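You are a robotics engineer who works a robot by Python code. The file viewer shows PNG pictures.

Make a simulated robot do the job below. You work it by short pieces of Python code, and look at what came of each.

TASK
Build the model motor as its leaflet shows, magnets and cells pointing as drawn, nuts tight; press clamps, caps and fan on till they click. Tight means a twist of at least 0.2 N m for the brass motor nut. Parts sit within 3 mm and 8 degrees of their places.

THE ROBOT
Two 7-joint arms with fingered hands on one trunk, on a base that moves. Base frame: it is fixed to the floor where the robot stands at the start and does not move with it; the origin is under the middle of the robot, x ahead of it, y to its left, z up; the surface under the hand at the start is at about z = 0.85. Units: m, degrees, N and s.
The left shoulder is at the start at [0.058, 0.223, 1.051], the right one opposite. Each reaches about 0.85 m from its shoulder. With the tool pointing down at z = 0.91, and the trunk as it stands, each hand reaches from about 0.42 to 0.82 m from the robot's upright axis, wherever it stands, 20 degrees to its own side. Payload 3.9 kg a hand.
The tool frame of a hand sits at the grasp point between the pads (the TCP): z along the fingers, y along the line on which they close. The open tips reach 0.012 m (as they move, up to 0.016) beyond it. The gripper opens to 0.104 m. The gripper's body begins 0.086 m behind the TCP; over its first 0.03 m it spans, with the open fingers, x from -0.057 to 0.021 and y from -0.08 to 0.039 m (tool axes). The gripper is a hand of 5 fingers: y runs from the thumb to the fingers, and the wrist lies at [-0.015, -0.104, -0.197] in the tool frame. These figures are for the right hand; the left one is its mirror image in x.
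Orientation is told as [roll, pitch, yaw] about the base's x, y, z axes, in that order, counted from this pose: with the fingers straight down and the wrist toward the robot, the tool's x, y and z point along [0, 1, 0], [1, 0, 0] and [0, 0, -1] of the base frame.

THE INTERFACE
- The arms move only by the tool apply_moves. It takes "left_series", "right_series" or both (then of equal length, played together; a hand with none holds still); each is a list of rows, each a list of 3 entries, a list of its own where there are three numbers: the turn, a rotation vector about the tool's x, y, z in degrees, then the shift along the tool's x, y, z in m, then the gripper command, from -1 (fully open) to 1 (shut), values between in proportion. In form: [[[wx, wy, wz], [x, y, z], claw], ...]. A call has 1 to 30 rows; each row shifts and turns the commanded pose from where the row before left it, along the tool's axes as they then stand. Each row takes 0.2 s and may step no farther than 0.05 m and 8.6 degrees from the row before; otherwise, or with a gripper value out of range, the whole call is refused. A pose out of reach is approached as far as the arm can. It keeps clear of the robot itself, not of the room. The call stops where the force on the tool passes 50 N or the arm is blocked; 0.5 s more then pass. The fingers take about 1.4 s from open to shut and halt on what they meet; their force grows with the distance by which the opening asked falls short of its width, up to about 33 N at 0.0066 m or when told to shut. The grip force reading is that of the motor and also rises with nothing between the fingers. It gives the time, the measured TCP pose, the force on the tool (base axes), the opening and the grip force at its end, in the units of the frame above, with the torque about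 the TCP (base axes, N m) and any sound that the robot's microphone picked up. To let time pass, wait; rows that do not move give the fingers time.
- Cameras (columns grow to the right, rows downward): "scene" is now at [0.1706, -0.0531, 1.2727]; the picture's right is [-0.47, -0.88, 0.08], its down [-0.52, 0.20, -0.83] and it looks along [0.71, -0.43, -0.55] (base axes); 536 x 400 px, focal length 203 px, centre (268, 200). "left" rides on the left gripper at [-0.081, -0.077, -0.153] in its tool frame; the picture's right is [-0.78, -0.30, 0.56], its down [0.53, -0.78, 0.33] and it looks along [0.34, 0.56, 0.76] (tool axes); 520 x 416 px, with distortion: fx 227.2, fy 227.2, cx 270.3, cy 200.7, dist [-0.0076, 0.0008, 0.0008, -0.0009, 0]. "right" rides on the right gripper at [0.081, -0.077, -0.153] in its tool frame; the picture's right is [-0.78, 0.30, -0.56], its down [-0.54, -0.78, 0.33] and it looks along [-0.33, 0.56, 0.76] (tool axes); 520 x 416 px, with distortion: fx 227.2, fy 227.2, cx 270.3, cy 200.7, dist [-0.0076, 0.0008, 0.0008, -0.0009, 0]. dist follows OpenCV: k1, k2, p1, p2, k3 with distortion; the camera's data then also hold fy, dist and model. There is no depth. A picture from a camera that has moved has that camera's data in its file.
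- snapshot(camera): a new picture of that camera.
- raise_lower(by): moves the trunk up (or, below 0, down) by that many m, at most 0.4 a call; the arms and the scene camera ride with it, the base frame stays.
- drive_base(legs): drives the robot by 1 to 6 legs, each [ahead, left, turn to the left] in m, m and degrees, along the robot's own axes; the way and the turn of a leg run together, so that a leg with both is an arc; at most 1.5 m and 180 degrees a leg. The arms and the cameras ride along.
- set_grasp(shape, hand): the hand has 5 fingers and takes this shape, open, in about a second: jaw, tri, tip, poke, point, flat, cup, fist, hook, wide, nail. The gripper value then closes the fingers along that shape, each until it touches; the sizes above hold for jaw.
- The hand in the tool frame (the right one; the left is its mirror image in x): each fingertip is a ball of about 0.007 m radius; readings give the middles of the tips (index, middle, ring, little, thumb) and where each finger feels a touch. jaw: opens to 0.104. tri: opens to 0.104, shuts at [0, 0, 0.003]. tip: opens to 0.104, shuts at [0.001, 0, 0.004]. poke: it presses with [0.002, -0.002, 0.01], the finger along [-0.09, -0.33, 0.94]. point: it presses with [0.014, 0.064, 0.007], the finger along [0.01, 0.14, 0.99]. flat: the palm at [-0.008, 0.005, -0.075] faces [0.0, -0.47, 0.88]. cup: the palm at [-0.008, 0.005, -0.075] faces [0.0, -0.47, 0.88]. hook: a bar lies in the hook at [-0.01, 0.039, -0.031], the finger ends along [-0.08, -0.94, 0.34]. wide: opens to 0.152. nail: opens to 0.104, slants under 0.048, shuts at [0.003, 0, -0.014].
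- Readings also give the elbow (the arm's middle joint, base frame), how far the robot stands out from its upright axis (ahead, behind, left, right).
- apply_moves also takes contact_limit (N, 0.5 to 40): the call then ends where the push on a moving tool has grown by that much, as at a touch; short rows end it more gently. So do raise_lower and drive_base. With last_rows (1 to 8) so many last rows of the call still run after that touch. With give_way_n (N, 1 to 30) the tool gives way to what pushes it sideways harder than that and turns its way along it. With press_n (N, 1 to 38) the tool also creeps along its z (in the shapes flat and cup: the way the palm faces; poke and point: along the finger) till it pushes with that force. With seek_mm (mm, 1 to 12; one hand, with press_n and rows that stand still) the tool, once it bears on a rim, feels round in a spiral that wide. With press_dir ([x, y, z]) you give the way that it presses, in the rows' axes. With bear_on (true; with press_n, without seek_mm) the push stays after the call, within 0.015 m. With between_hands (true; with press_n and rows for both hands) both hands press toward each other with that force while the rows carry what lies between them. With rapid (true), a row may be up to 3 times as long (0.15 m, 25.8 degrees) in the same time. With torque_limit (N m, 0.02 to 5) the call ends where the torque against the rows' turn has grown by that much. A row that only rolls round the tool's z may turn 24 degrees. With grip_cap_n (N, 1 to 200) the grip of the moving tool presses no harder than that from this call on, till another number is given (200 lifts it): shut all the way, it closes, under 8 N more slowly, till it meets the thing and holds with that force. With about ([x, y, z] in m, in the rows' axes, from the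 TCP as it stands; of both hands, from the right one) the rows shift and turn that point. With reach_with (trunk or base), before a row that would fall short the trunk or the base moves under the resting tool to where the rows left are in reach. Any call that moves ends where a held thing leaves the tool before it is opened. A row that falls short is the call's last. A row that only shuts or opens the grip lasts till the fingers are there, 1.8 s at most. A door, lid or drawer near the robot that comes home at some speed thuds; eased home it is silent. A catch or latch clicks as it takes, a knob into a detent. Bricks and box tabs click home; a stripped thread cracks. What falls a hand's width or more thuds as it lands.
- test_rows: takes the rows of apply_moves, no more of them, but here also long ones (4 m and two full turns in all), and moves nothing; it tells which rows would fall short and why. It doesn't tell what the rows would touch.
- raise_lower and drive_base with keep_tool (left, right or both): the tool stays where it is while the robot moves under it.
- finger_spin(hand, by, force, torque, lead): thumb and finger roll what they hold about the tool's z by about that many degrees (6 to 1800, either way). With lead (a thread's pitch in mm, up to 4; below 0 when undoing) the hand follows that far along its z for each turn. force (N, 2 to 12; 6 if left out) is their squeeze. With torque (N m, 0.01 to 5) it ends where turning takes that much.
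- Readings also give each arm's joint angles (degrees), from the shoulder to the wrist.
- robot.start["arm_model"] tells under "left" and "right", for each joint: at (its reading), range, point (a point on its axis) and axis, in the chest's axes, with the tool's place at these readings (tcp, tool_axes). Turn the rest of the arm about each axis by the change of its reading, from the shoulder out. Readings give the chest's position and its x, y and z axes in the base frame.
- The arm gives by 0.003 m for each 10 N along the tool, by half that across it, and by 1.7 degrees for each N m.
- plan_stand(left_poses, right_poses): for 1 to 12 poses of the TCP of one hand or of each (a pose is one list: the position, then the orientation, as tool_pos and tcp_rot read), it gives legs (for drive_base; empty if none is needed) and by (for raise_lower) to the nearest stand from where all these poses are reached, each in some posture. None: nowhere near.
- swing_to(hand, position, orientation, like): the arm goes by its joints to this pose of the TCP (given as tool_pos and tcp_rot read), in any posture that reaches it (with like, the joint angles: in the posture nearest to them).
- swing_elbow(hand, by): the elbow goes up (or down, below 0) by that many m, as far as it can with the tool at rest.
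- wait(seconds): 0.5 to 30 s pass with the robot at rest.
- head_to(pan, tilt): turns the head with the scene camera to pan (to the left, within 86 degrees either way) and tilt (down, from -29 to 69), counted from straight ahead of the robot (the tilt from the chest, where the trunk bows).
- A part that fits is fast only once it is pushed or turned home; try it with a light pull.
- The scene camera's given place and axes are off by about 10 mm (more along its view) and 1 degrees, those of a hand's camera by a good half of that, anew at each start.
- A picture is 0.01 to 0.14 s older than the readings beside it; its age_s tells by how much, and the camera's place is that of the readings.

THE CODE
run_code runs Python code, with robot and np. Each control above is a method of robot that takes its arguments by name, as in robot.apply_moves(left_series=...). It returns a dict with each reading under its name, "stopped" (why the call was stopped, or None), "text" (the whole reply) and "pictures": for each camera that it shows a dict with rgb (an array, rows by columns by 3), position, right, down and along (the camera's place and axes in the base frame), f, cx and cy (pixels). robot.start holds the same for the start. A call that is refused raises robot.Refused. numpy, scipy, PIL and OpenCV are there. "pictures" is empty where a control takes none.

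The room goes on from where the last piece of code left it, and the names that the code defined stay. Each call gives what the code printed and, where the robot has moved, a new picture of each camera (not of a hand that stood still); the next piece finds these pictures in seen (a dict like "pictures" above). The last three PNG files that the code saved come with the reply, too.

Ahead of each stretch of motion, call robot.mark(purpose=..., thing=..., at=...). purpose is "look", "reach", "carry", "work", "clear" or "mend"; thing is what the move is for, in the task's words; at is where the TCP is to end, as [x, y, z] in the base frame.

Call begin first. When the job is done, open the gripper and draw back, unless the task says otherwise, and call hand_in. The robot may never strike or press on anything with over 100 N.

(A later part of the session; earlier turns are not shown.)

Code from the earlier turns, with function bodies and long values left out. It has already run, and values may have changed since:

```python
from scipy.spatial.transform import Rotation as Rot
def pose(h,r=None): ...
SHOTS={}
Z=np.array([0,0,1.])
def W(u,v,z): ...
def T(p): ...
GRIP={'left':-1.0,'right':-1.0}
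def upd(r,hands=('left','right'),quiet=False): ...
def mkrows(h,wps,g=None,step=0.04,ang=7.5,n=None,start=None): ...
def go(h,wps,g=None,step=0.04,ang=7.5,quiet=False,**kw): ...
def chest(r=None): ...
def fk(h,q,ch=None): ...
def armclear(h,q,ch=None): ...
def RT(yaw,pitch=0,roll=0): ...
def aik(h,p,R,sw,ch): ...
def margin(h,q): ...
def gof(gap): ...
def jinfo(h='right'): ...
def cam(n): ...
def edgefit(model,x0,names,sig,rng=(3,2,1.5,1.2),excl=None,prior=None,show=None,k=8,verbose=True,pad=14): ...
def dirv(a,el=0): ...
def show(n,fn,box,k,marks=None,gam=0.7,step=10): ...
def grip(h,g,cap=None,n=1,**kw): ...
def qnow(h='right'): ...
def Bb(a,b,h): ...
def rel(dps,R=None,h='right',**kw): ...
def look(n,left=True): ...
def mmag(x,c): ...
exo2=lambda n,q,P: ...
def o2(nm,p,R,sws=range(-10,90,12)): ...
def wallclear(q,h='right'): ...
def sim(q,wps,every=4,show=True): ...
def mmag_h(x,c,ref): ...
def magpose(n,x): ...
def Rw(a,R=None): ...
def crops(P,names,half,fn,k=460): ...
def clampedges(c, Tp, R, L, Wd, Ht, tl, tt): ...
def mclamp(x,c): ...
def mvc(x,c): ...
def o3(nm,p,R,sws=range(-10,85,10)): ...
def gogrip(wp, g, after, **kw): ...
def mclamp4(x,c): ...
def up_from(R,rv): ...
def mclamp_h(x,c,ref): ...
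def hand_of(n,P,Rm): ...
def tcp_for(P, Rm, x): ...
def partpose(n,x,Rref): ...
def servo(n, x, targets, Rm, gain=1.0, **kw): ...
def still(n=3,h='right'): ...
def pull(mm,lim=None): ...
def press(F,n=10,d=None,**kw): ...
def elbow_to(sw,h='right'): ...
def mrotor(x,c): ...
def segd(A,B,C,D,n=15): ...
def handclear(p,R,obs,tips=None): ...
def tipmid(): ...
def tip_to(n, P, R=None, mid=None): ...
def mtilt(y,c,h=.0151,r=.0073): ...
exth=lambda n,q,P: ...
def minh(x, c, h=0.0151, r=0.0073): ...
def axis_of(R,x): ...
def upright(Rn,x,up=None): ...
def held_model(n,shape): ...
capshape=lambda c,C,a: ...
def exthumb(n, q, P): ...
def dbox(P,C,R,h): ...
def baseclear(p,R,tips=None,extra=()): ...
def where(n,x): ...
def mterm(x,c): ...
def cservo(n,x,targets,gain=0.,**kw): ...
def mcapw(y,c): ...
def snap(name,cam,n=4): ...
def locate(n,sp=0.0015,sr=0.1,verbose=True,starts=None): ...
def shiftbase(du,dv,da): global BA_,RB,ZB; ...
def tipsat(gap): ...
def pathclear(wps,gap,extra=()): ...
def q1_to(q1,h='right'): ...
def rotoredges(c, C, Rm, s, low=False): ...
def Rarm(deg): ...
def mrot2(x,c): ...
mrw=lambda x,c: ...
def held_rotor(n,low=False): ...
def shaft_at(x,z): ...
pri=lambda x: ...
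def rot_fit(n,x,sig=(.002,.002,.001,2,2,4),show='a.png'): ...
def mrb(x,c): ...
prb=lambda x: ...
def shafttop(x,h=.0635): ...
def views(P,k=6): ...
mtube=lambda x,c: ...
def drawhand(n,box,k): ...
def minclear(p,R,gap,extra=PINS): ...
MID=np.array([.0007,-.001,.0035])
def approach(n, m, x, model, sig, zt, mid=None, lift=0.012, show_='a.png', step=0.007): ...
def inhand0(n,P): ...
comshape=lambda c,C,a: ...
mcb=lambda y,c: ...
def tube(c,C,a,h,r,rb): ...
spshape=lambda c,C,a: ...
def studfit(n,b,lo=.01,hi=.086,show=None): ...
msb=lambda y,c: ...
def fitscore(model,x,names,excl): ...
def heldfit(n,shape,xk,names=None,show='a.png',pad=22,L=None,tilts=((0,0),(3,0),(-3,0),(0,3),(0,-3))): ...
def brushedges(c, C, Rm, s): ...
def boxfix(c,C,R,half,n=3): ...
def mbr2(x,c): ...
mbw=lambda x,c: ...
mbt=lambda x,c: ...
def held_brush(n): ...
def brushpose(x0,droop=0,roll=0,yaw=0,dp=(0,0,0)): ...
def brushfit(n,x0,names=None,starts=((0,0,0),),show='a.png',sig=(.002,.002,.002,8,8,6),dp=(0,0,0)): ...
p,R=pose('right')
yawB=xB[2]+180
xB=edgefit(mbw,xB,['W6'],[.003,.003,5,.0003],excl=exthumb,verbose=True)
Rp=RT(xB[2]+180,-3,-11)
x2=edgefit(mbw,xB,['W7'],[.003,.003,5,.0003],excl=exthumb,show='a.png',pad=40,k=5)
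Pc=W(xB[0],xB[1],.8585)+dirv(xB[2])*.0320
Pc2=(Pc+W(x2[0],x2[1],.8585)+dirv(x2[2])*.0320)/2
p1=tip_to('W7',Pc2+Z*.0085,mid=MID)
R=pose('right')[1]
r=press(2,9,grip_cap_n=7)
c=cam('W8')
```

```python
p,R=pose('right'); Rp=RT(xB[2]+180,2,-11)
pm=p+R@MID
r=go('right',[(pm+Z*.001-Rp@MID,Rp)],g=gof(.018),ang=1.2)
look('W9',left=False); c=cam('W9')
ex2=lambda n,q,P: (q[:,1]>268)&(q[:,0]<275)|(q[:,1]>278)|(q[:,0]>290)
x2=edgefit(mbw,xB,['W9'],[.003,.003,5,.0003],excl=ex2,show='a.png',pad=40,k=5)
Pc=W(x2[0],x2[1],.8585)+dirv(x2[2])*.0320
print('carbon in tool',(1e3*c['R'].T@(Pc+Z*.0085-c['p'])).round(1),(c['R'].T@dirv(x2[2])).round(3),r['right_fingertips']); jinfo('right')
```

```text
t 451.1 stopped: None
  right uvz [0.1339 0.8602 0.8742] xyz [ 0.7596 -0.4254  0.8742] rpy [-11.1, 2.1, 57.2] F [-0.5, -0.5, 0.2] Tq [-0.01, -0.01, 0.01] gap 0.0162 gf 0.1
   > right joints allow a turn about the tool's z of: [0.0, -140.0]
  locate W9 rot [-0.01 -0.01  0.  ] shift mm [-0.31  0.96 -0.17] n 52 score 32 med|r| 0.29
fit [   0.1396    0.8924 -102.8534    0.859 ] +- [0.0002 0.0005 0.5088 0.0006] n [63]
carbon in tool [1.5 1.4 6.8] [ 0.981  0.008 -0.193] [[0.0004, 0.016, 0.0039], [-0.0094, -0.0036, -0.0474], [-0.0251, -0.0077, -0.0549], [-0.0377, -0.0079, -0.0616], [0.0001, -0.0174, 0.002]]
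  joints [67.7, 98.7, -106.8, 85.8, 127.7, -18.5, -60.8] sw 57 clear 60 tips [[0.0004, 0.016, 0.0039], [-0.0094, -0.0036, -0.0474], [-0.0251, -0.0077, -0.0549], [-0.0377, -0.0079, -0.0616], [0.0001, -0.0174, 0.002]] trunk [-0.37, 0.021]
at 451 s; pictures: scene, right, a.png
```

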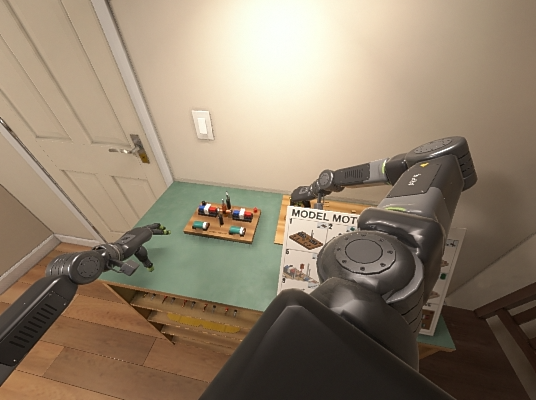

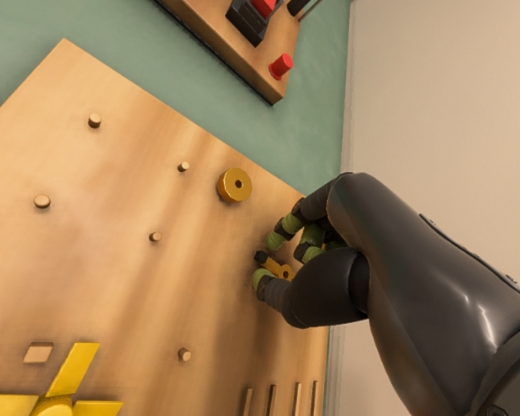

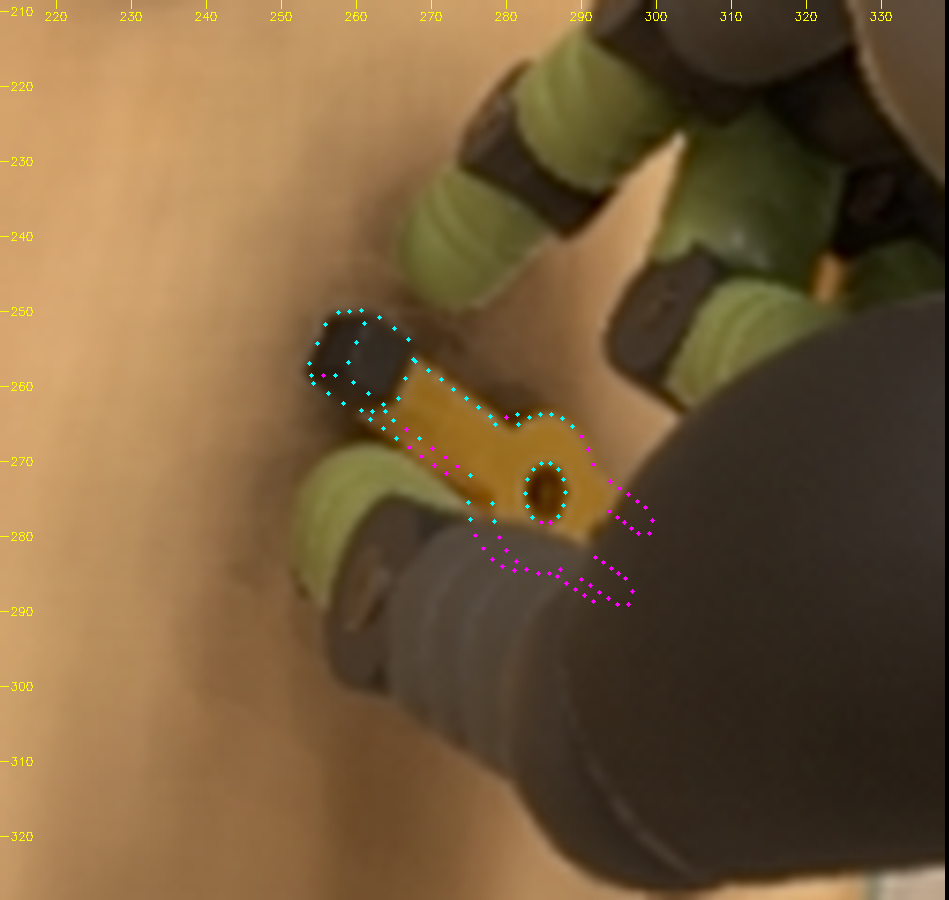

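```python
p1=tip_to('W9',Pc+Z*.0075,mid=np.array([.0007,0,.003])); R=pose('right')[1]
r=go('right',[(p1+Z*.002,R),(p1-Z*.003,R)],step=.002,contact_limit=2)
r=press(5,5); print(r['right_fingertips']); t=np.array(r['right_fingertips']); p,R=pose('right'); print('tip heights',[(p+R@t[i])[2]-.8585 for i in (0,4)])
```

```text
t 452.5 stopped: stopped in row 4 (right hand): the force on the tool changed by as much as was asked; the commanded pose now lies on the row's line, as far along as the tool got
  right uvz [0.1323 0.8605 0.8724] xyz [ 0.7604 -0.4239  0.8724] rpy [-11.1, 2.1, 57.2] F [-0.7, 0.0, -0.3] Tq [0.0, 0.01, 0.01] gap 0.0162 gf 0.0
   > right joints allow a turn about the tool's z of: [0.0, -140.0]
   > stopped in row 4 (right hand): the force on the tool changed by as much as was asked; the commanded pose now lies on the row's line, as far along as the tool got
t 454.1 stopped: None
  right uvz [0.1315 0.861  0.8709] xyz [ 0.7612 -0.4234  0.8709] rpy [-11.2, 1.8, 57.1] F [-1.2, -0.2, 3.1] Tq [0.07, -0.03, -0.01] gap 0.0198 gf 0.1
   > left_mean force: [-0.18, -0.07, 0.03]
   > right_mean force: [-0.85, 0.55, 3.7]
   > right_touch: [[0.003, 0.0172, 0.0122], -, -, -, -]
   > right joints allow a turn about the tool's z of: [0.0, -140.0]
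[[0.0004, 0.0163, 0.003], [-0.0087, -0.0031, -0.0464], [-0.0251, -0.0077, -0.0549], [-0.0377, -0.0079, -0.0616], [0.0001, -0.0174, 0.002]]
tip heights [np.float64(0.008868935884121076), np.float64(0.010966191130737935)]
at 454 s; pictures: scene, right
```

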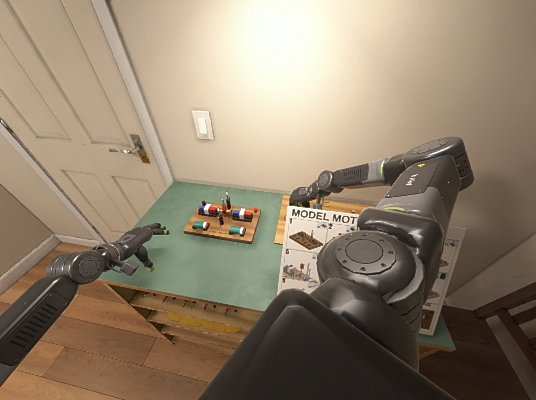

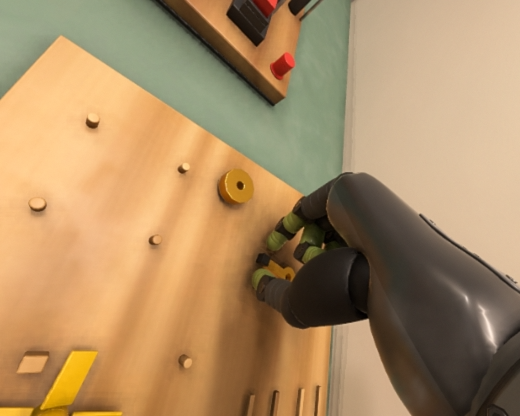

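```python
Rp=RT(xB[2]+180,-3.5,-11); p,R=pose('right')
p1=tip_to('W9',Pc+Z*.0095,mid=np.array([.0007,0,.003]))  # reference only
pm=p+R@np.array([.0007,0,.003]); c=cam('W9'); off=c['p']-SHOTS['W9'].get('p0',c['p']) if False else 0
tgt=pm-Rp@np.array([.0007,0,.003])-Z*.0012
r=go('right',[(tgt,Rp)],ang=1.5)
r=press(5,5); t=np.array(r['right_fingertips']); p,R=pose('right'); print('tip heights',[(p+R@t[i])[2]-.8585 for i in (0,4)],t[[0,4]])
look('W10',left=False); c=cam('W10')
x2=edgefit(mbw,x2,['W10'],[.003,.003,5,.0003],excl=ex2,show='a.png',pad=40,k=5)
Pc=W(x2[0],x2[1],.8585)+dirv(x2[2])*.0320
print('carbon in tool',(1e3*c['R'].T@(Pc+Z*.007-c['p'])).round(1),(c['R'].T@dirv(x2[2])).round(3))
```

```text
t 455.8 stopped: None
  right uvz [0.1317 0.8615 0.871 ] xyz [ 0.7616 -0.4237  0.871 ] rpy [-11.4, -2.9, 56.9] F [-3.5, 0.4, 10.2] Tq [-0.18, 0.17, -0.04] gap 0.0201 gf 0.0
   > right_touch: [-, -, -, -, [0.004, -0.0199, 0.0121]]
   > right joints allow a turn about the tool's z of: [30.0, -140.0]
t 457.2 stopped: None
  right uvz [0.132  0.8606 0.8708] xyz [ 0.7606 -0.4237  0.8708] rpy [-11.0, -3.2, 56.9] F [-1.2, 0.1, 3.2] Tq [-0.09, 0.06, -0.02] gap 0.0188 gf 0.0
   > left_mean force: [-0.02, 0.02, 0.05]
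   > right_mean force: [-1.44, 0.2, 5.99]
   > right_touch: [-, -, -, -, [0.0032, -0.02, 0.0127]]
   > right joints allow a turn about the tool's z of: [10.0, -140.0]
tip heights [np.float64(0.008466801044535899), np.float64(0.009349461474836729)] [[ 0.0006  0.0159  0.0047]
 [ 0.0001 -0.0174  0.002 ]]
  locate W10 rot [ 0.   -0.02  0.01] shift mm [-0.62  0.97  0.69] n 67 score 44 med|r| 0.26
fit [   0.1389    0.8928 -103.255     0.859 ] +- [0.0003 0.0006 0.5428 0.0006] n [52]
carbon in tool [ 1.  -0.5  5.9] [ 0.982  0.01  -0.191]
at 457 s; pictures: scene, right, a.png
```

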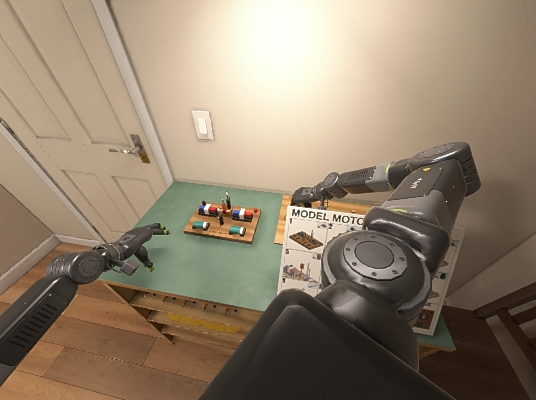

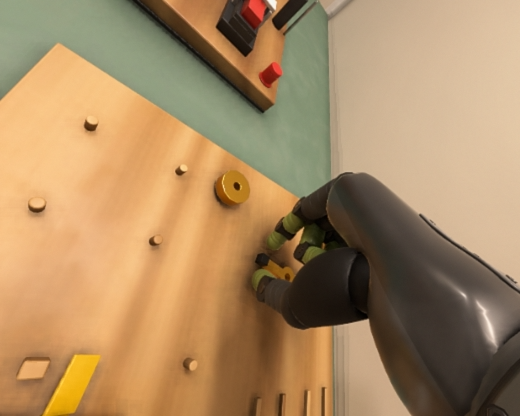

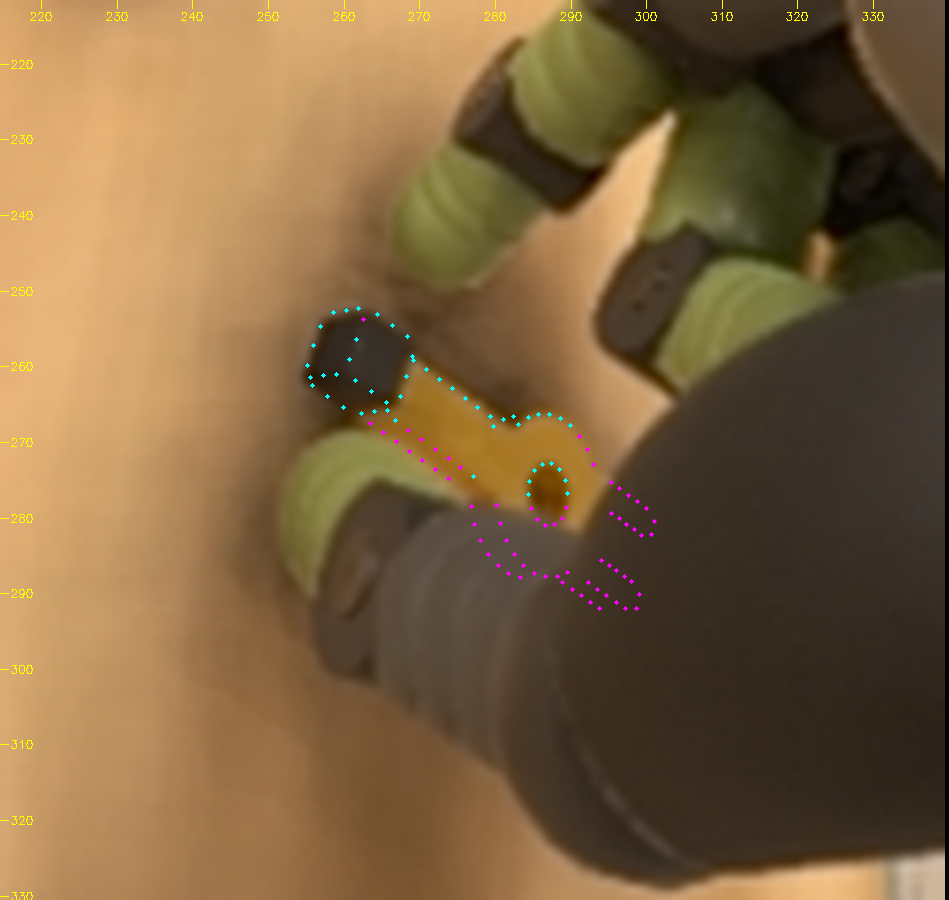

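```python
r=grip('right',1,cap=5)
look('W11',left=False); show('W11','a.png',(225,215,335,320),9)
```

```text
t 458.7 stopped: None
  right uvz [0.1319 0.8608 0.8711] xyz [ 0.7608 -0.4237  0.8711] rpy [-11.0, -3.4, 56.8] F [0.3, -0.7, 3.2] Tq [-0.06, 0.03, -0.02] gap 0.0001 gf 5.2
   > left_mean force: [0.23, -0.09, 0.09]
   > right_mean force: [-0.47, -0.74, 3.36]
   > right_touch: [[0.0009, 0.0034, 0.0058], -, -, -, [-0.0006, -0.0048, 0.0058]]
   > right joints allow a turn about the tool's z of: [10.0, -140.0]
  tips [[0.0008, 0.0081, 0.004], [-0.0088, -0.0032, -0.0533], [-0.0251, -0.0071, -0.0611], [-0.0359, -0.0079, -0.0652], [-0.0015, -0.0104, 0.0035]]
  locate W11 rot [-0.01 -0.01  0.03] shift mm [-0.41  0.56  0.4 ] n 67 score 42 med|r| 0.25
at 459 s; pictures: scene, right, a.png
```

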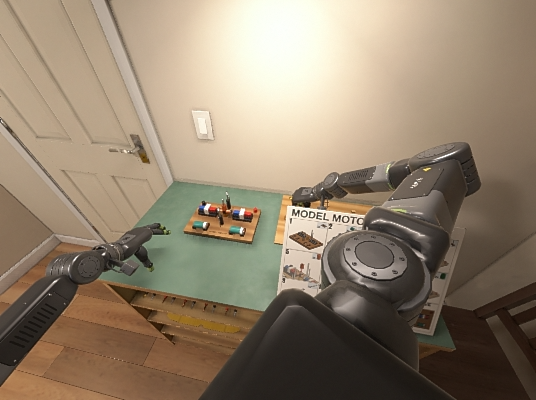

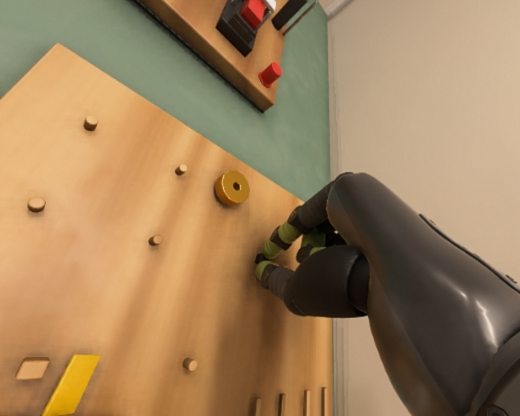

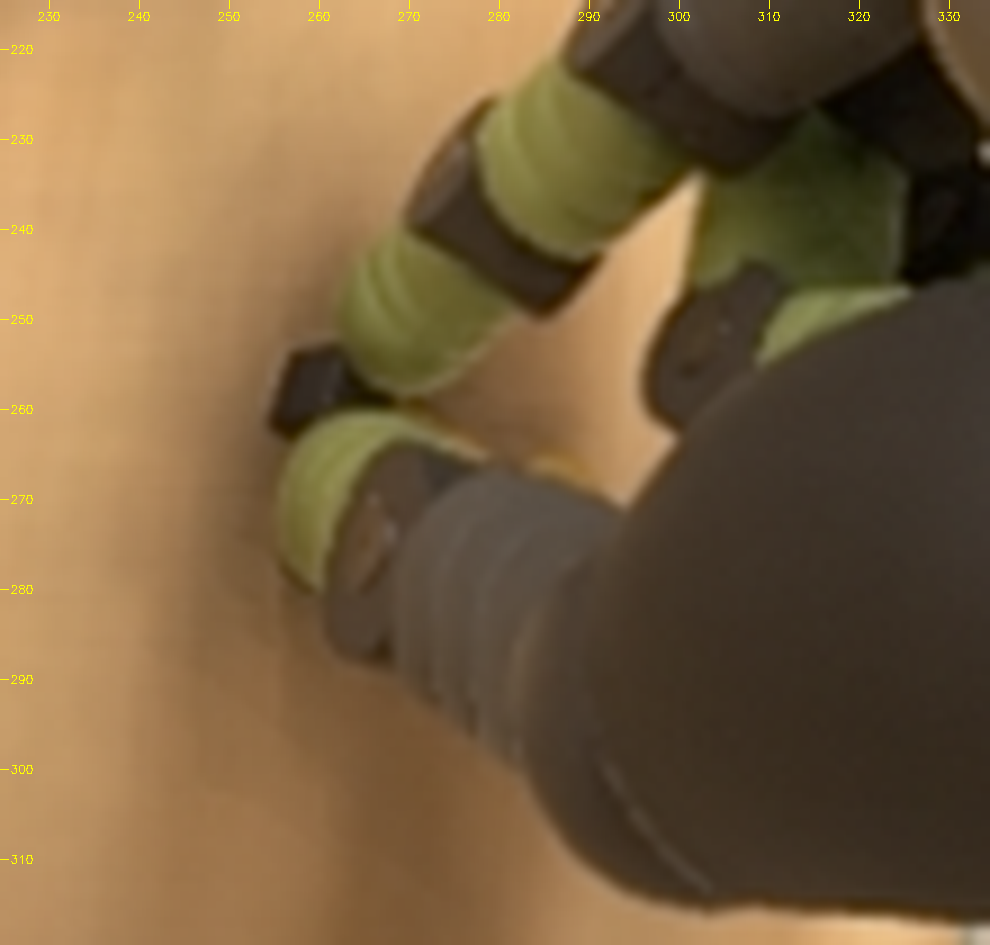

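```python
robot.mark(purpose='carry',thing='brush',at=Bb(0,.014,.056).tolist())
r=rel([Z*.016],step=.004); print(r['right_fingertips'])
look('W12',left=False); show('W12','a.png',(225,215,335,320),9)
```

```text
t 460.1 stopped: stopped in row 5 (right hand): the held thing left the tool; the commanded pose is now the measured one
  right uvz [0.1326 0.8615 0.8789] xyz [ 0.7612 -0.4246  0.8789] rpy [-10.9, -3.4, 56.8] F [-0.6, -0.1, -0.4] Tq [-0.01, 0.04, 0.02] gap 0.0008 gf 4.9
   > right joints allow a turn about the tool's z of: [10.0, -140.0]
   > stopped in row 5 (right hand): the held thing left the tool; the commanded pose is now the measured one
[[0.003, 0.0052, 0.0039], [-0.0093, -0.002, -0.0572], [-0.0255, -0.0042, -0.0642], [-0.0369, -0.0053, -0.0692], [-0.0004, -0.0058, 0.0026]]
  locate W12 rot [-0.01 -0.01  0.03] shift mm [-1.01  0.36  0.35] n 79 score 45 med|r| 0.34
at 460 s; pictures: scene, right, a.png
```

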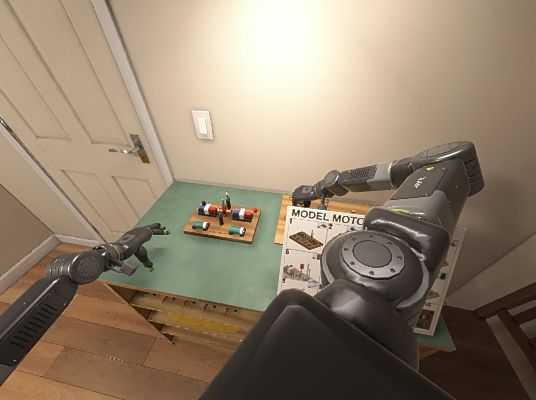

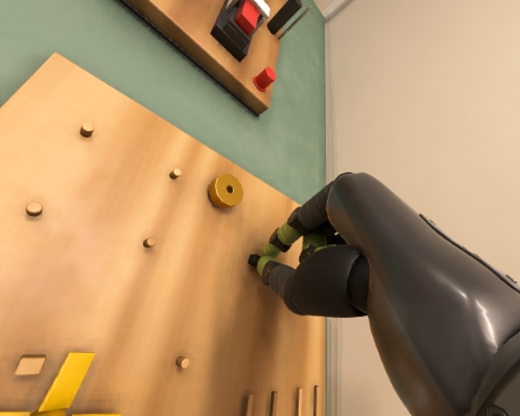

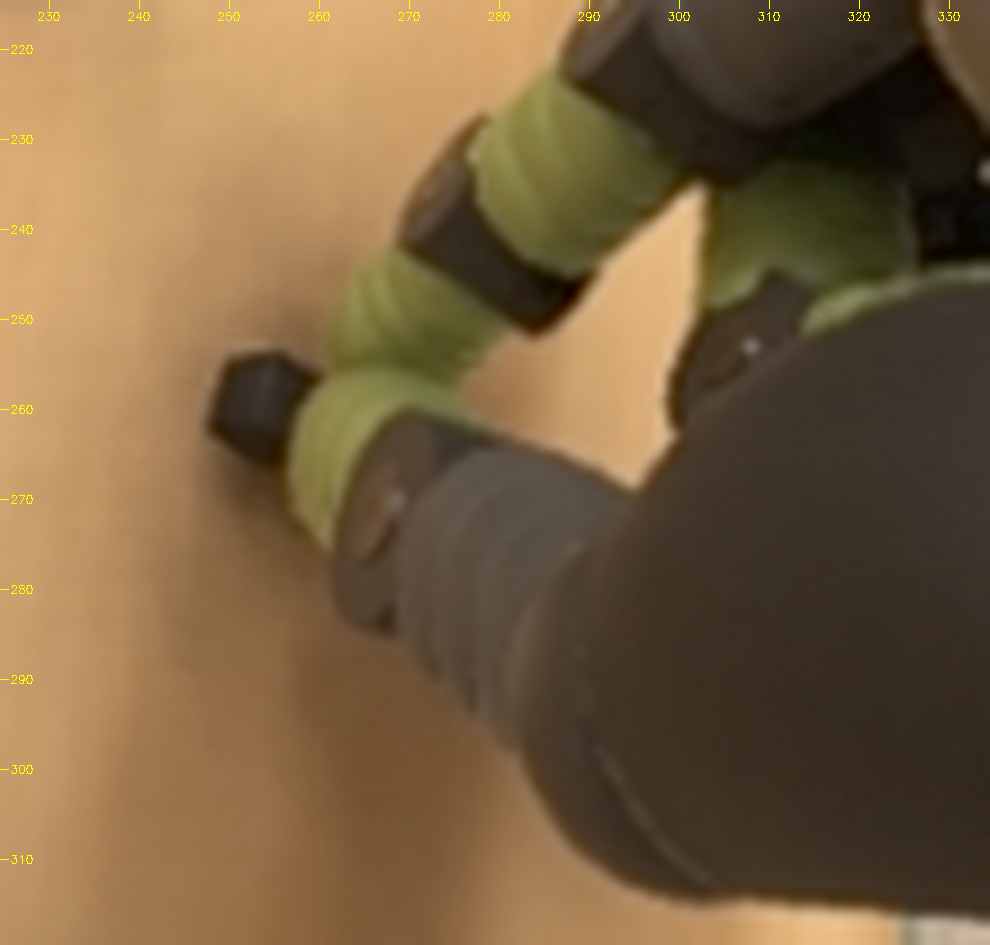

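```python
xB=x2.copy(); hole=W(xB[0],xB[1],.8585); ad=dirv(xB[2]); NM=np.array([.0035,-.001,-.0076])
Rp=RT(xB[2]+180-15,-1,4); Pf=hole-ad*.0135
robot.mark(purpose='mend',thing='brush',at=(Pf-Rp@NM).tolist())
p,R=pose('right')
q=sim(qnow(),[(p+Z*.008,R),(Pf+Z*.03,Rp),(Pf-Rp@NM,Rp)],every=2)
```

```text
[0.133 0.865 0.887] yaw   76 [  75  101 -113   85  144  -19  -75] sw 58 leaf 57 wall 87
   [0.138 0.886 0.888] yaw   69 [  75   97 -113   76  149  -25  -70] sw 57 leaf 68 wall 58
   [0.142 0.906 0.882] yaw   62 [  75   92 -115   65  157  -31  -67] sw 54 leaf 73 wall 33
   [0.142 0.909 0.851] yaw   62 [  66   88 -114   60  164  -31  -79] sw 46 leaf 65 wall 32
   err 0.0286 min leaf 57 wall 32 margin 0 end [  66   88 -114   60  164  -31  -79] sw 46
at 460 s; pictures: none, as the robot has not moved
```

```python
r=go('right',[(p+Z*.007,R),(Pf+Z*.03,Rp)],step=.015,ang=5)
r=upd(robot.set_grasp(shape='nail',hand='right'),('right',)); GRIP['right']=-1
look('W13',left=False)
xB=edgefit(mbw,xB,['W13'],[.003,.003,5,.0003],excl=exthumb,show='a.png',pad=40,k=5); hole=W(xB[0],xB[1],.8585); ad=dirv(xB[2]); Pf=hole-ad*.0135
Rp=RT(xB[2]+180-15,-1,4); p1=tip_to('W13',Pf,Rp,mid=NM)
rows=mkrows('right',[(p1+Z*.02,Rp),(p1,Rp)],None,.01,7.5); print(robot.test_rows(right_series=rows)['text'][:600])
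```

```text
t 462.1 stopped: None
  right uvz [0.1412 0.9061 0.8898] xyz [ 0.8001 -0.4482  0.8898] rpy [3.7, -0.8, 41.6] F [1.2, 0.3, 0.1] Tq [0.02, -0.01, -0.03] gap 0.0008 gf 4.8
   > right joints allow a turn about the tool's z of: [10.0, -10.0]
t 463.0 stopped: None
  right uvz [0.1412 0.9065 0.8897] xyz [ 0.8004 -0.4483  0.8897] rpy [3.7, -0.8, 41.6] F [0.9, -0.7, 0.1] Tq [0.01, -0.01, -0.01] gap 0.0935 gf 0.1
  locate W13 rot [-0.02 -0.    0.  ] shift mm [-0.99 -0.2  -0.46] n 58 score 31 med|r| 0.39
fit [   0.1375    0.8926 -100.9361    0.8589] +- [0.0001 0.0002 0.2539 0.0005] n [114]
right hand would fall short: row 4, 5 (row 4: joint 3, 5 at its end (1 is at the shoulder); short by 0.009 m and 0.0 degrees; another posture of the arm reaches the last pose; with reach_with the robot looks for a place from which the rows are in reach)
right fingertips at the last pose, as now bent (base frame): [[0.844, -0.409, 0.85], [0.807, -0.461, 0.898], [0.817, -0.475, 0.906], [0.824, -0.485, 0.912], [0.758, -0.49, 0.849]]
at 463 s; pictures: scene, right, a.png
```

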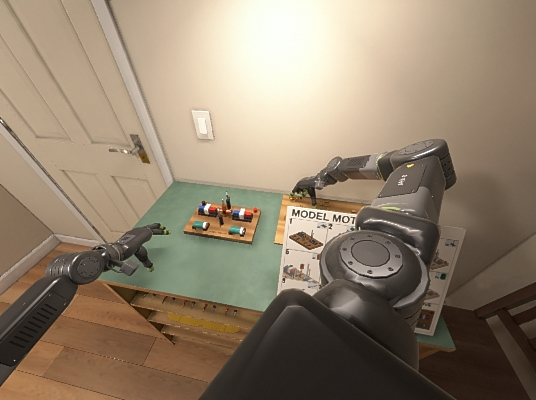

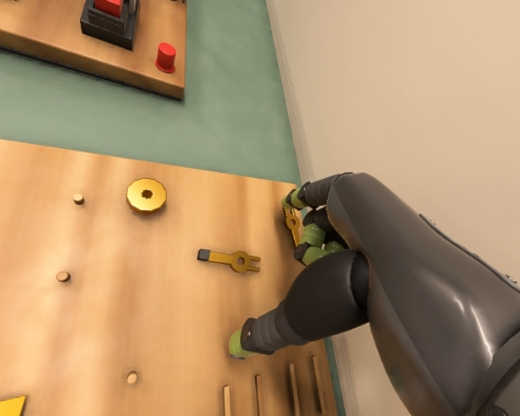

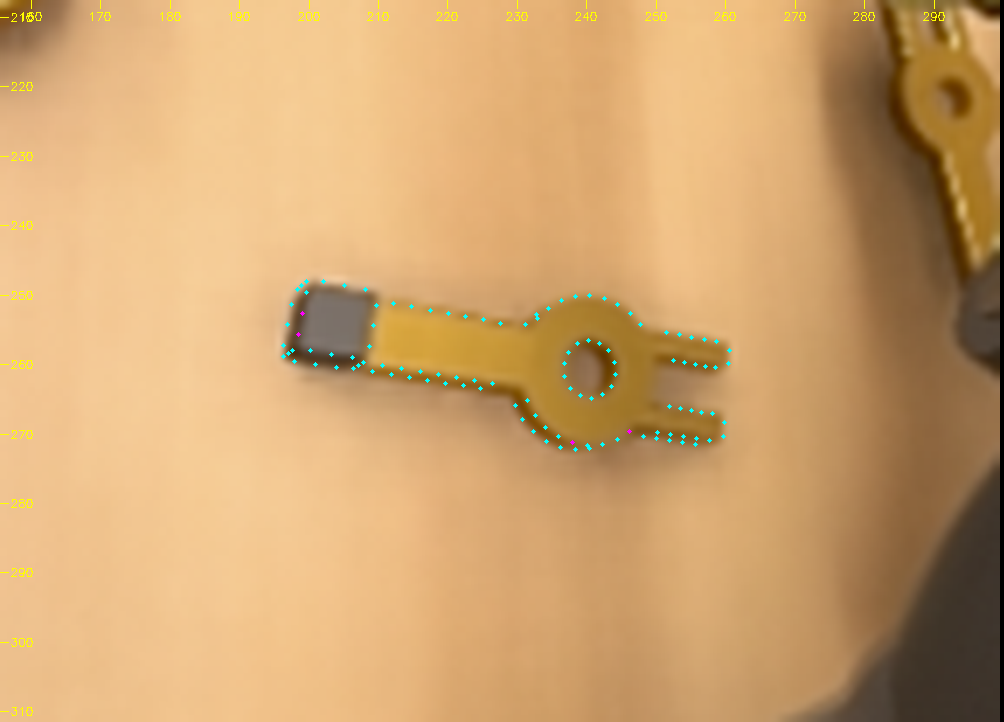

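```python
jinfo('right')
for yo,ro in ((15,4),(12,2),(12,0)):
  Rq=RT(xB[2]+180-yo,-1,ro)
  for sw in (40,50,60,70,80,90):
    qs=[q for q in aik('right',p1,Rq,sw,chest()) if margin('right',q)>0]
    for q in qs: print(yo,ro,sw,q.round().astype(int),'leaf %.0f wall %.0f'%(1000*armclear('right',q),1000*wallclear(q)))
```

```text
joints [74.5, 94.0, -112.2, 67.6, 151.5, -31.4, -63.4] sw 56 clear 74 tips [[-0.0001, 0.0564, 0.0028], [-0.0097, -0.0043, -0.0481], [-0.0249, -0.0058, -0.0588], [-0.0368, -0.0079, -0.0651], [-0.0004, -0.057, 0.0033]] trunk [-0.37, 0.021]
15 4 50 [ 28  87 -73  58 -14  33 102] leaf 57 wall 30
15 4 60 [-14  84 -21  58 -29  35 111] leaf 39 wall 30
15 4 60 [-14  84 -21  58 151 -35 -69] leaf 39 wall 30
15 4 70 [-22  79  -5  58 -43  38 118] leaf 17 wall 30
15 4 70 [-22  79  -5  58 137 -38 -62] leaf 17 wall 30
15 4 80 [-22  74   4  58 -56  42 123] leaf -5 wall 30
15 4 80 [-22  74   4  58 124 -42 -57] leaf -5 wall 30
15 4 90 [-20  70  11  58 -67  47 126] leaf -27 wall 30
15 4 90 [-20  70  11  58 113 -47 -54] leaf -27 wall 30
12 2 50 [ 31  87 -75  59 -14  33  99] leaf 58 wall 31
12 2 60 [-15  84 -21  59 -29  35 108] leaf 40 wall 31
12 2 60 [-15  84 -21  59 151 -35 -72] leaf 40 wall 31
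12 2 70 [-22  79  -5  59 -44  38 114] leaf 18 wall 31
12 2 70 [-22  79  -5  59 136 -38 -66] leaf 18 wall 31
12 2 80 [-22  74   4  59 -56  42 120] leaf -4 wall 31
12 2 80 [-22  74   4  59 124 -42 -60] leaf -4 wall 31
12 2 90 [-20  70  11  59 -67  47 123] leaf -27 wall 31
12 2 90 [-20  70  11  59 113 -47 -57] leaf -27 wall 31
12 0 50 [ 25  88 -69  61 -15  30  99] leaf 62 wall 33
12 0 60 [-23  84 -13  61 -31  32 109] leaf 42 wall 33
12 0 60 [-23  84 -13  61 149 -32 -71] leaf 42 wall 33
12 0 70 [-27  79   0  61 -46  36 116] leaf 20 wall 33
12 0 70 [-27  79   0  61 134 -36 -64] leaf 20 wall 33
12 0 80 [-26  74   7  61 -59  40 121] leaf -3 wall 33
12 0 80 [-26  74   7  61 121 -40 -59] leaf -3 wall 33
12 0 90 [-23  69  13  61 -70  45 125] leaf -26 wall 33
12 0 90 [-23  69  13  61 110 -45 -55] leaf -26 wall 33
at 463 s; pictures: none, as the robot has not moved
```

```python
for yo in (15,12):
  for pi_ in (-1,0,1):
    for ro in (4,2,0):
        Rq=RT(xB[2]+180-yo,pi_,ro); pq=tip_to('W13',Pf,Rq,mid=NM)-Z*.003
        rows=mkrows('right',[(pq+Z*.02,Rq),(pq,Rq)],None,.008,7.5); print(yo,pi_,ro,robot.test_rows(right_series=rows)['text'].split('\n')[0][:150])
q=qnow(); p,R,pts,_=fk('right',q)
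for sw in range(40,72,3):
    print(sw,[(qq.round().astype(int).tolist(),round(fk('right',qq)[2][3][2]-pts[3][2],3)) for qq in aik('right',p,R,sw,chest()) if margin('right',qq)>0 and qq[5]<0])
```

```text
15 -1 4 right hand would fall short: row 4, 5, 6 (row 4: joint 5 at its end (1 is at the shoulder); short by 0.007 m and 0.0 degrees; another posture of the a
15 -1 2 right hand would fall short: row 5, 6 (row 5: joint 3, 5 at its end (1 is at the shoulder); short by 0.008 m and 0.0 degrees; another posture of the a
15 -1 0 right hand would fall short: row 6 (row 6: joint 3, 5 at its end (1 is at the shoulder); short by 0.007 m and 0.0 degrees; another posture of the arm 
15 0 4 every row is in reach
15 0 2 every row is in reach
15 0 0 every row is in reach
15 1 4 every row is in reach
15 1 2 every row is in reach
15 1 0 every row is in reach
12 -1 4 every row is in reach
12 -1 2 every row is in reach
12 -1 0 right hand would fall short: row 5, 6 (row 5: joint 5 at its end (1 is at the shoulder); short by 0.008 m and 0.0 degrees; another posture of the arm 
12 0 4 every row is in reach
12 0 2 every row is in reach
12 0 0 every row is in reach
12 1 4 every row is in reach
12 1 2 every row is in reach
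12 1 0 every row is in reach
40 []
43 []
46 []
49 [([18, 94, -62, 68, 164, -30, -71], np.float64(0.015))]
52 [([40, 94, -82, 68, 159, -30, -68], np.float64(0.009))]
55 [([65, 94, -104, 68, 154, -31, -65], np.float64(0.003))]
58 [([86, 94, -122, 68, 149, -32, -62], np.float64(-0.004))]
61 [([100, 95, -134, 68, 144, -33, -59], np.float64(-0.011))]
64 [([111, 97, -142, 68, 139, -34, -57], np.float64(-0.018))]
67 [([118, 98, -147, 68, 135, -35, -54], np.float64(-0.025)), ([-62, 82, 33, 68, 135, -35, -54], np.float64(-0.025))]
70 [([-56, 81, 30, 68, 131, -36, -52], np.float64(-0.032))]
at 463 s; pictures: scene
```

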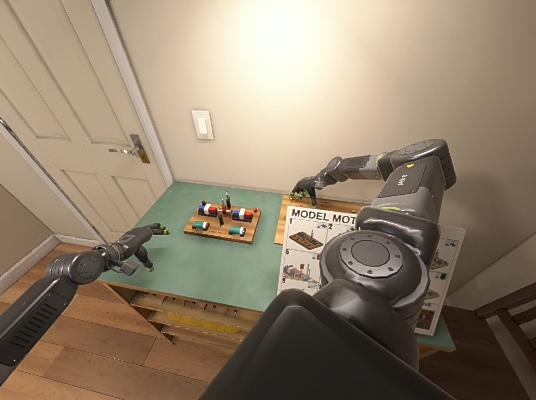

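```python
Rp=RT(xB[2]+180-14,0,3); p1=tip_to('W13',Pf,Rp,mid=NM)
r=go('right',[(p1+Z*.025,Rp),(p1+Z*.005,Rp)],g=gof(.024),step=.005,ang=2); jinfo('right')
look('W14',left=False); c=cam('W14')
x2=edgefit(mbw,xB,['W14'],[.003,.003,5,.0003],excl=exthumb,show='a.png',pad=40,k=5)
Pf=W(x2[0],x2[1],.8585)-dirv(x2[2])*.0135
print('fork pt in tool',(1e3*c['R'].T@(Pf-c['p'])).round(1),(c['R'].T@dirv(x2[2])).round(3))
```

```text
t 465.8 stopped: None
  right uvz [0.1416 0.9086 0.8577] xyz [ 0.8023 -0.4494  0.8577] rpy [3.0, -0.2, 44.5] F [-0.2, 0.2, -0.2] Tq [0.02, -0.01, -0.01] gap 0.0234 gf 0.0
   > right joints allow a turn about the tool's z of: [10.0, -30.0]
  joints [51.3, 88.8, -95.7, 61.1, 164.4, -32.4, -76.0] sw 50 clear 65 tips [[0.0028, 0.0176, -0.0139], [-0.0097, -0.0043, -0.0481], [-0.0245, -0.0068, -0.0564], [-0.0358, -0.0075, -0.0633], [0.0017, -0.0203, -0.0151]] trunk [-0.37, 0.021]
  locate W14 rot [-0.    0.01 -0.02] shift mm [-0.86  0.72  0.06] n 23 score 12 med|r| 0.44
fit [   0.1373    0.893  -100.6745    0.8591] +- [0.0001 0.0002 0.2508 0.0005] n [112]
fork pt in tool [ 3.2 -0.5 -0.6] [ 0.967 -0.249  0.05 ]
at 466 s; pictures: scene, right, a.png
```

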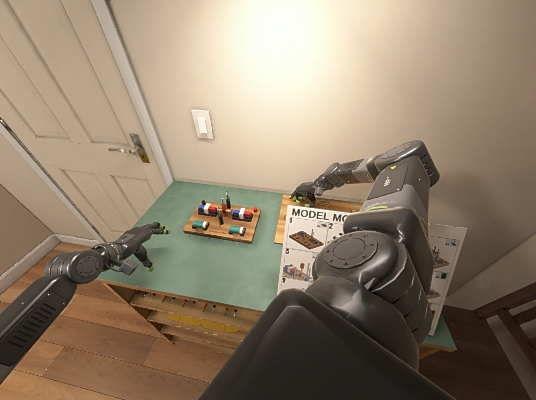

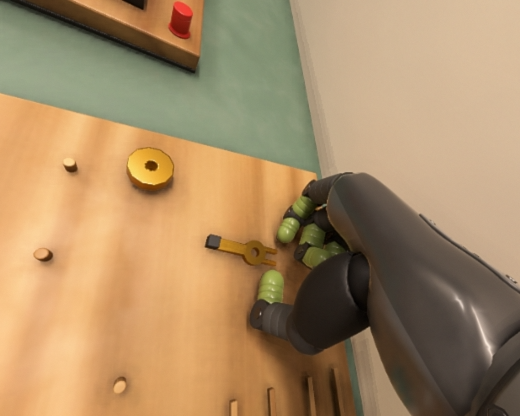

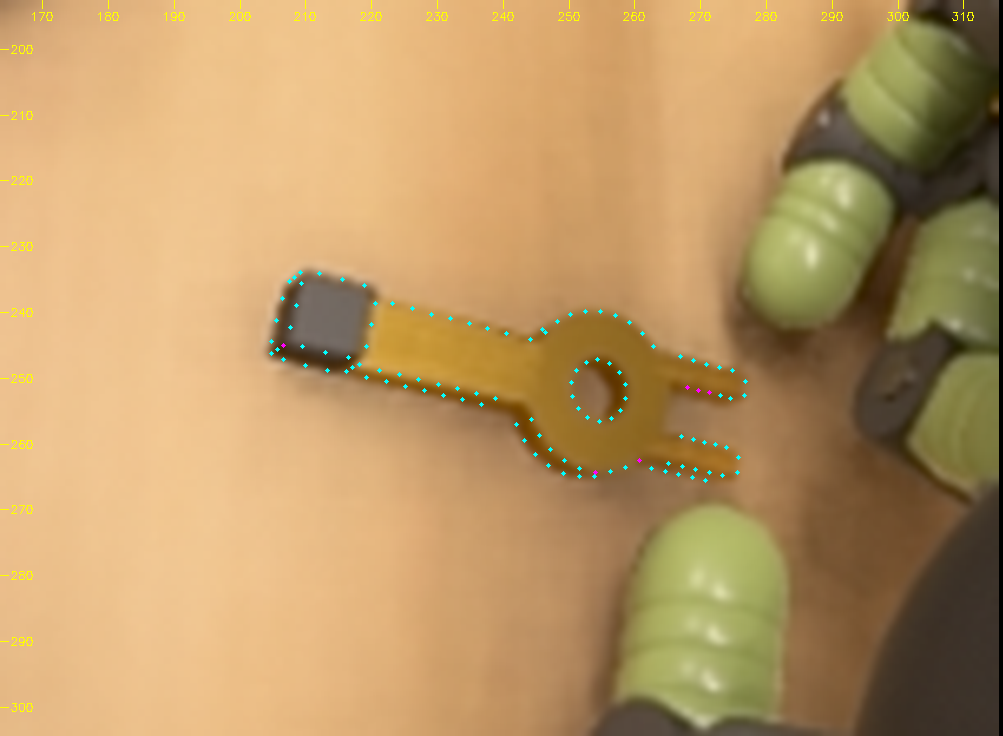

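```python
p1=tip_to('W14',Pf,mid=np.array([.0040,-.001,-.0076])); R=pose('right')[1]
r=go('right',[(p1+Z*.002,R),(p1-Z*.002,R)],step=.003,contact_limit=2.5)
r=press(3,4)
GRIP['right']=1; r=press(3,9,grip_cap_n=12); print(r['right_fingertips'])
look('W15',left=False); c=cam('W15')
best=None
for dh in (0,-5,-10,-14):
    x0=x2.copy(); x0[2]+=dh; x0[:2]=T(Pf+dirv(x0[2])*.0135)[:2]
    x=edgefit(mbw,x0,['W15'],[.003,.003,8,.0003],excl=exthumb,verbose=False); s=fitscore(mbw,x,['W15'],exthumb)
    if best is None or s>best[0]: best=(s,x)
x3=edgefit(mbw,best[1],['W15'],[.003,.003,8,.0003],excl=exthumb,show='a.png',pad=40,k=5)
xk=np.r_[c['R'].T@(W(x3[0],x3[1],x3[3])-c['p']),Rot.from_matrix(c['R'].T@Rarm(x3[2])@np.array([[0,1,0],[1,0,0],[0,0,-1.]]).T).as_rotvec(degrees=True)]; print(xk,(c['R'].T@dirv(x3[2])).round(3))
```

```text
t 467.2 stopped: stopped in row 5 (right hand): the force on the tool changed by as much as was asked; the commanded pose now lies on the row's line, as far along as the tool got
  right uvz [0.1418 0.9104 0.8508] xyz [ 0.8039 -0.4503  0.8508] rpy [3.0, -0.2, 44.5] F [0.2, -0.5, 0.8] Tq [-0.03, 0.01, 0.03] gap 0.0227 gf 0.2
   > right joints allow a turn about the tool's z of: [10.0, -30.0]
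   > stopped in row 5 (right hand): the force on the tool changed by as much as was asked; the commanded pose now lies on the row's line, as far along as the tool got
t 468.5 stopped: None
  right uvz [0.1411 0.9098 0.8505] xyz [ 0.8035 -0.4494  0.8505] rpy [3.1, -0.3, 44.4] F [-0.6, 0.1, 2.8] Tq [0.01, 0.05, 0.01] gap 0.0245 gf 0.1
   > left_mean force: [0.25, -0.08, 0.07]
   > right_mean force: [0.41, 0.45, 2.61]
   > right_touch: [[0.0058, 0.0144, -0.0068], -, -, -, [-0.0011, -0.0224, -0.0069]]
   > right joints allow a turn about the tool's z of: [10.0, -30.0]
t 470.7 stopped: None
  right uvz [0.1407 0.9095 0.8505] xyz [ 0.8034 -0.4489  0.8505] rpy [3.1, -0.3, 44.4] F [0.4, 0.2, 3.5] Tq [-0.01, -0.01, -0.02] gap 0.008 gf 11.7
   > left_mean force: [0.1, -0.28, 0.08]
   > right_mean force: [0.12, 0.09, 3.09]
   > right_touch: [[0.0016, 0.0066, -0.0083], -, -, -, [0.0033, -0.0073, -0.0101]]
   > right joints allow a turn about the tool's z of: [10.0, -30.0]
[[0.004, 0.0098, -0.0139], [-0.0099, -0.0035, -0.057], [-0.0255, -0.0062, -0.0641], [-0.037, -0.0064, -0.0704], [0.0026, -0.0132, -0.015]]
  locate W15 rot [ 0.02  0.   -0.  ] shift mm [-0.84 -0.36  1.32] n 15 score 11 med|r| 0.21
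fit [   0.1344    0.8914 -110.2393    0.8594] +- [0.0002 0.0002 0.3063 0.0005] n [89]
[  0.0187  -0.0026  -0.0066   2.8174  -2.1072 -94.9289] [ 0.995 -0.087  0.054]
at 471 s; pictures: scene, right, a.png
```

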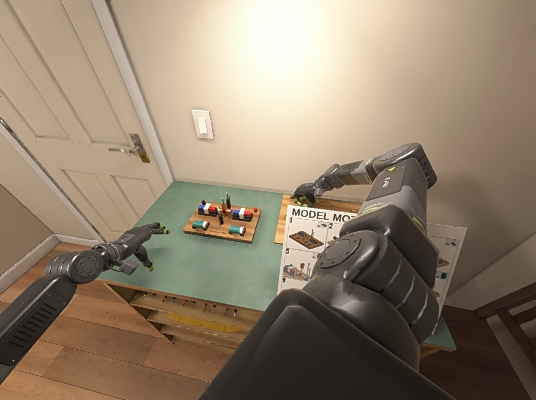

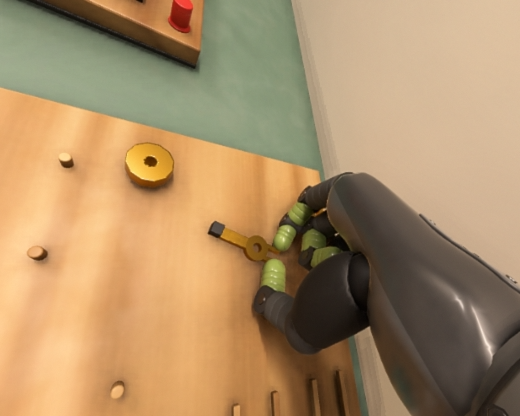

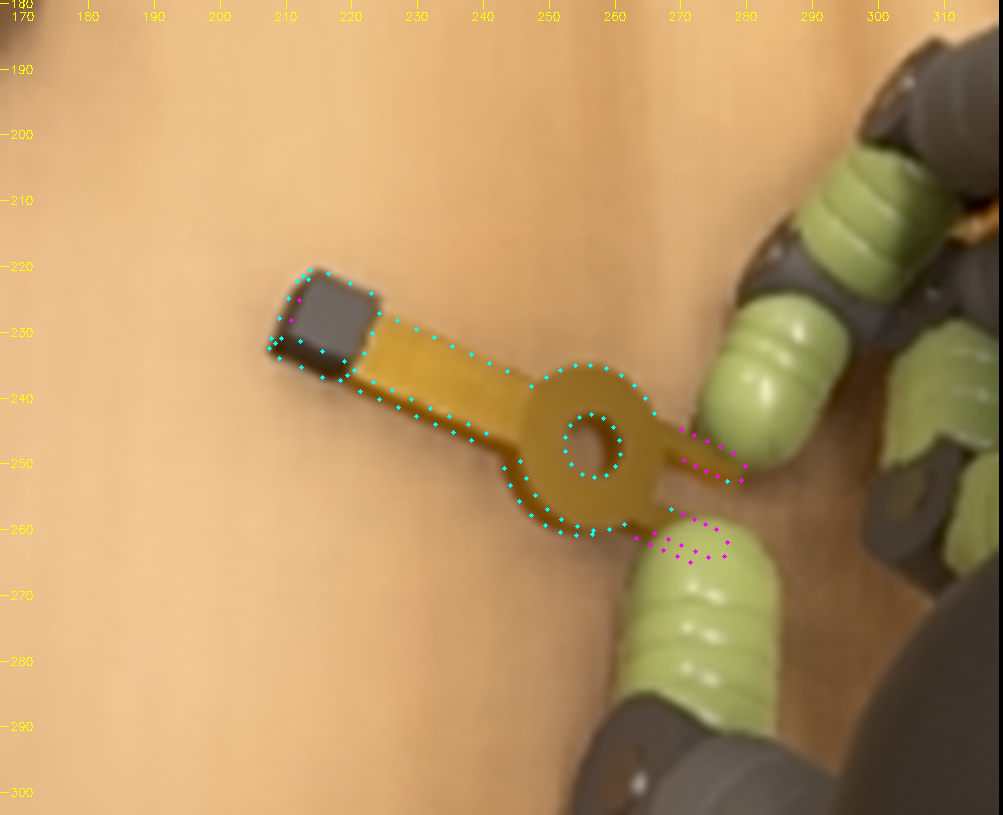

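```python
robot.mark(purpose='carry',thing='brush',at=Bb(0,.059,.05).tolist())
r=rel([Z*.013],step=.0065); print(r['right_fingertips'])
look('W16',left=False)
xk4=brushfit('W16',xk,starts=[(0,0,0),(6,0,0),(12,0,0)])
```

```text
t 471.8 stopped: None
  right uvz [0.1413 0.9105 0.8618] xyz [ 0.8041 -0.4498  0.8618] rpy [3.1, -0.1, 44.5] F [-0.5, -0.1, -0.5] Tq [-0.01, 0.0, -0.01] gap 0.0074 gf 11.8
   > right_touch: [[0.0017, 0.0051, -0.0081], -, -, -, [0.003, -0.0069, -0.0109]]
   > right joints allow a turn about the tool's z of: [10.0, -30.0]
[[0.0037, 0.0099, -0.0122], [-0.0082, -0.0029, -0.0581], [-0.0251, -0.0051, -0.0659], [-0.037, -0.0048, -0.0707], [0.0026, -0.0132, -0.015]]
  locate W16 rot [ 0.01  0.01 -0.01] shift mm [-1.17  0.52  0.6 ] n 24 score 14 med|r| 0.32
fit [  0.0185  -0.0025  -0.0061   5.8346  -2.6513 -94.6038] +- [0.0005 0.0005 0.001  2.0264 1.9684 0.754 ] n [88]
  score 62 hole [0.1347 0.8935 0.8695] [299.7 115.1  -3.2] heading(table) -110.3 droop 2.2 roll 1.9 carbon end z 0.8681
at 472 s; pictures: scene, right, a.png
```

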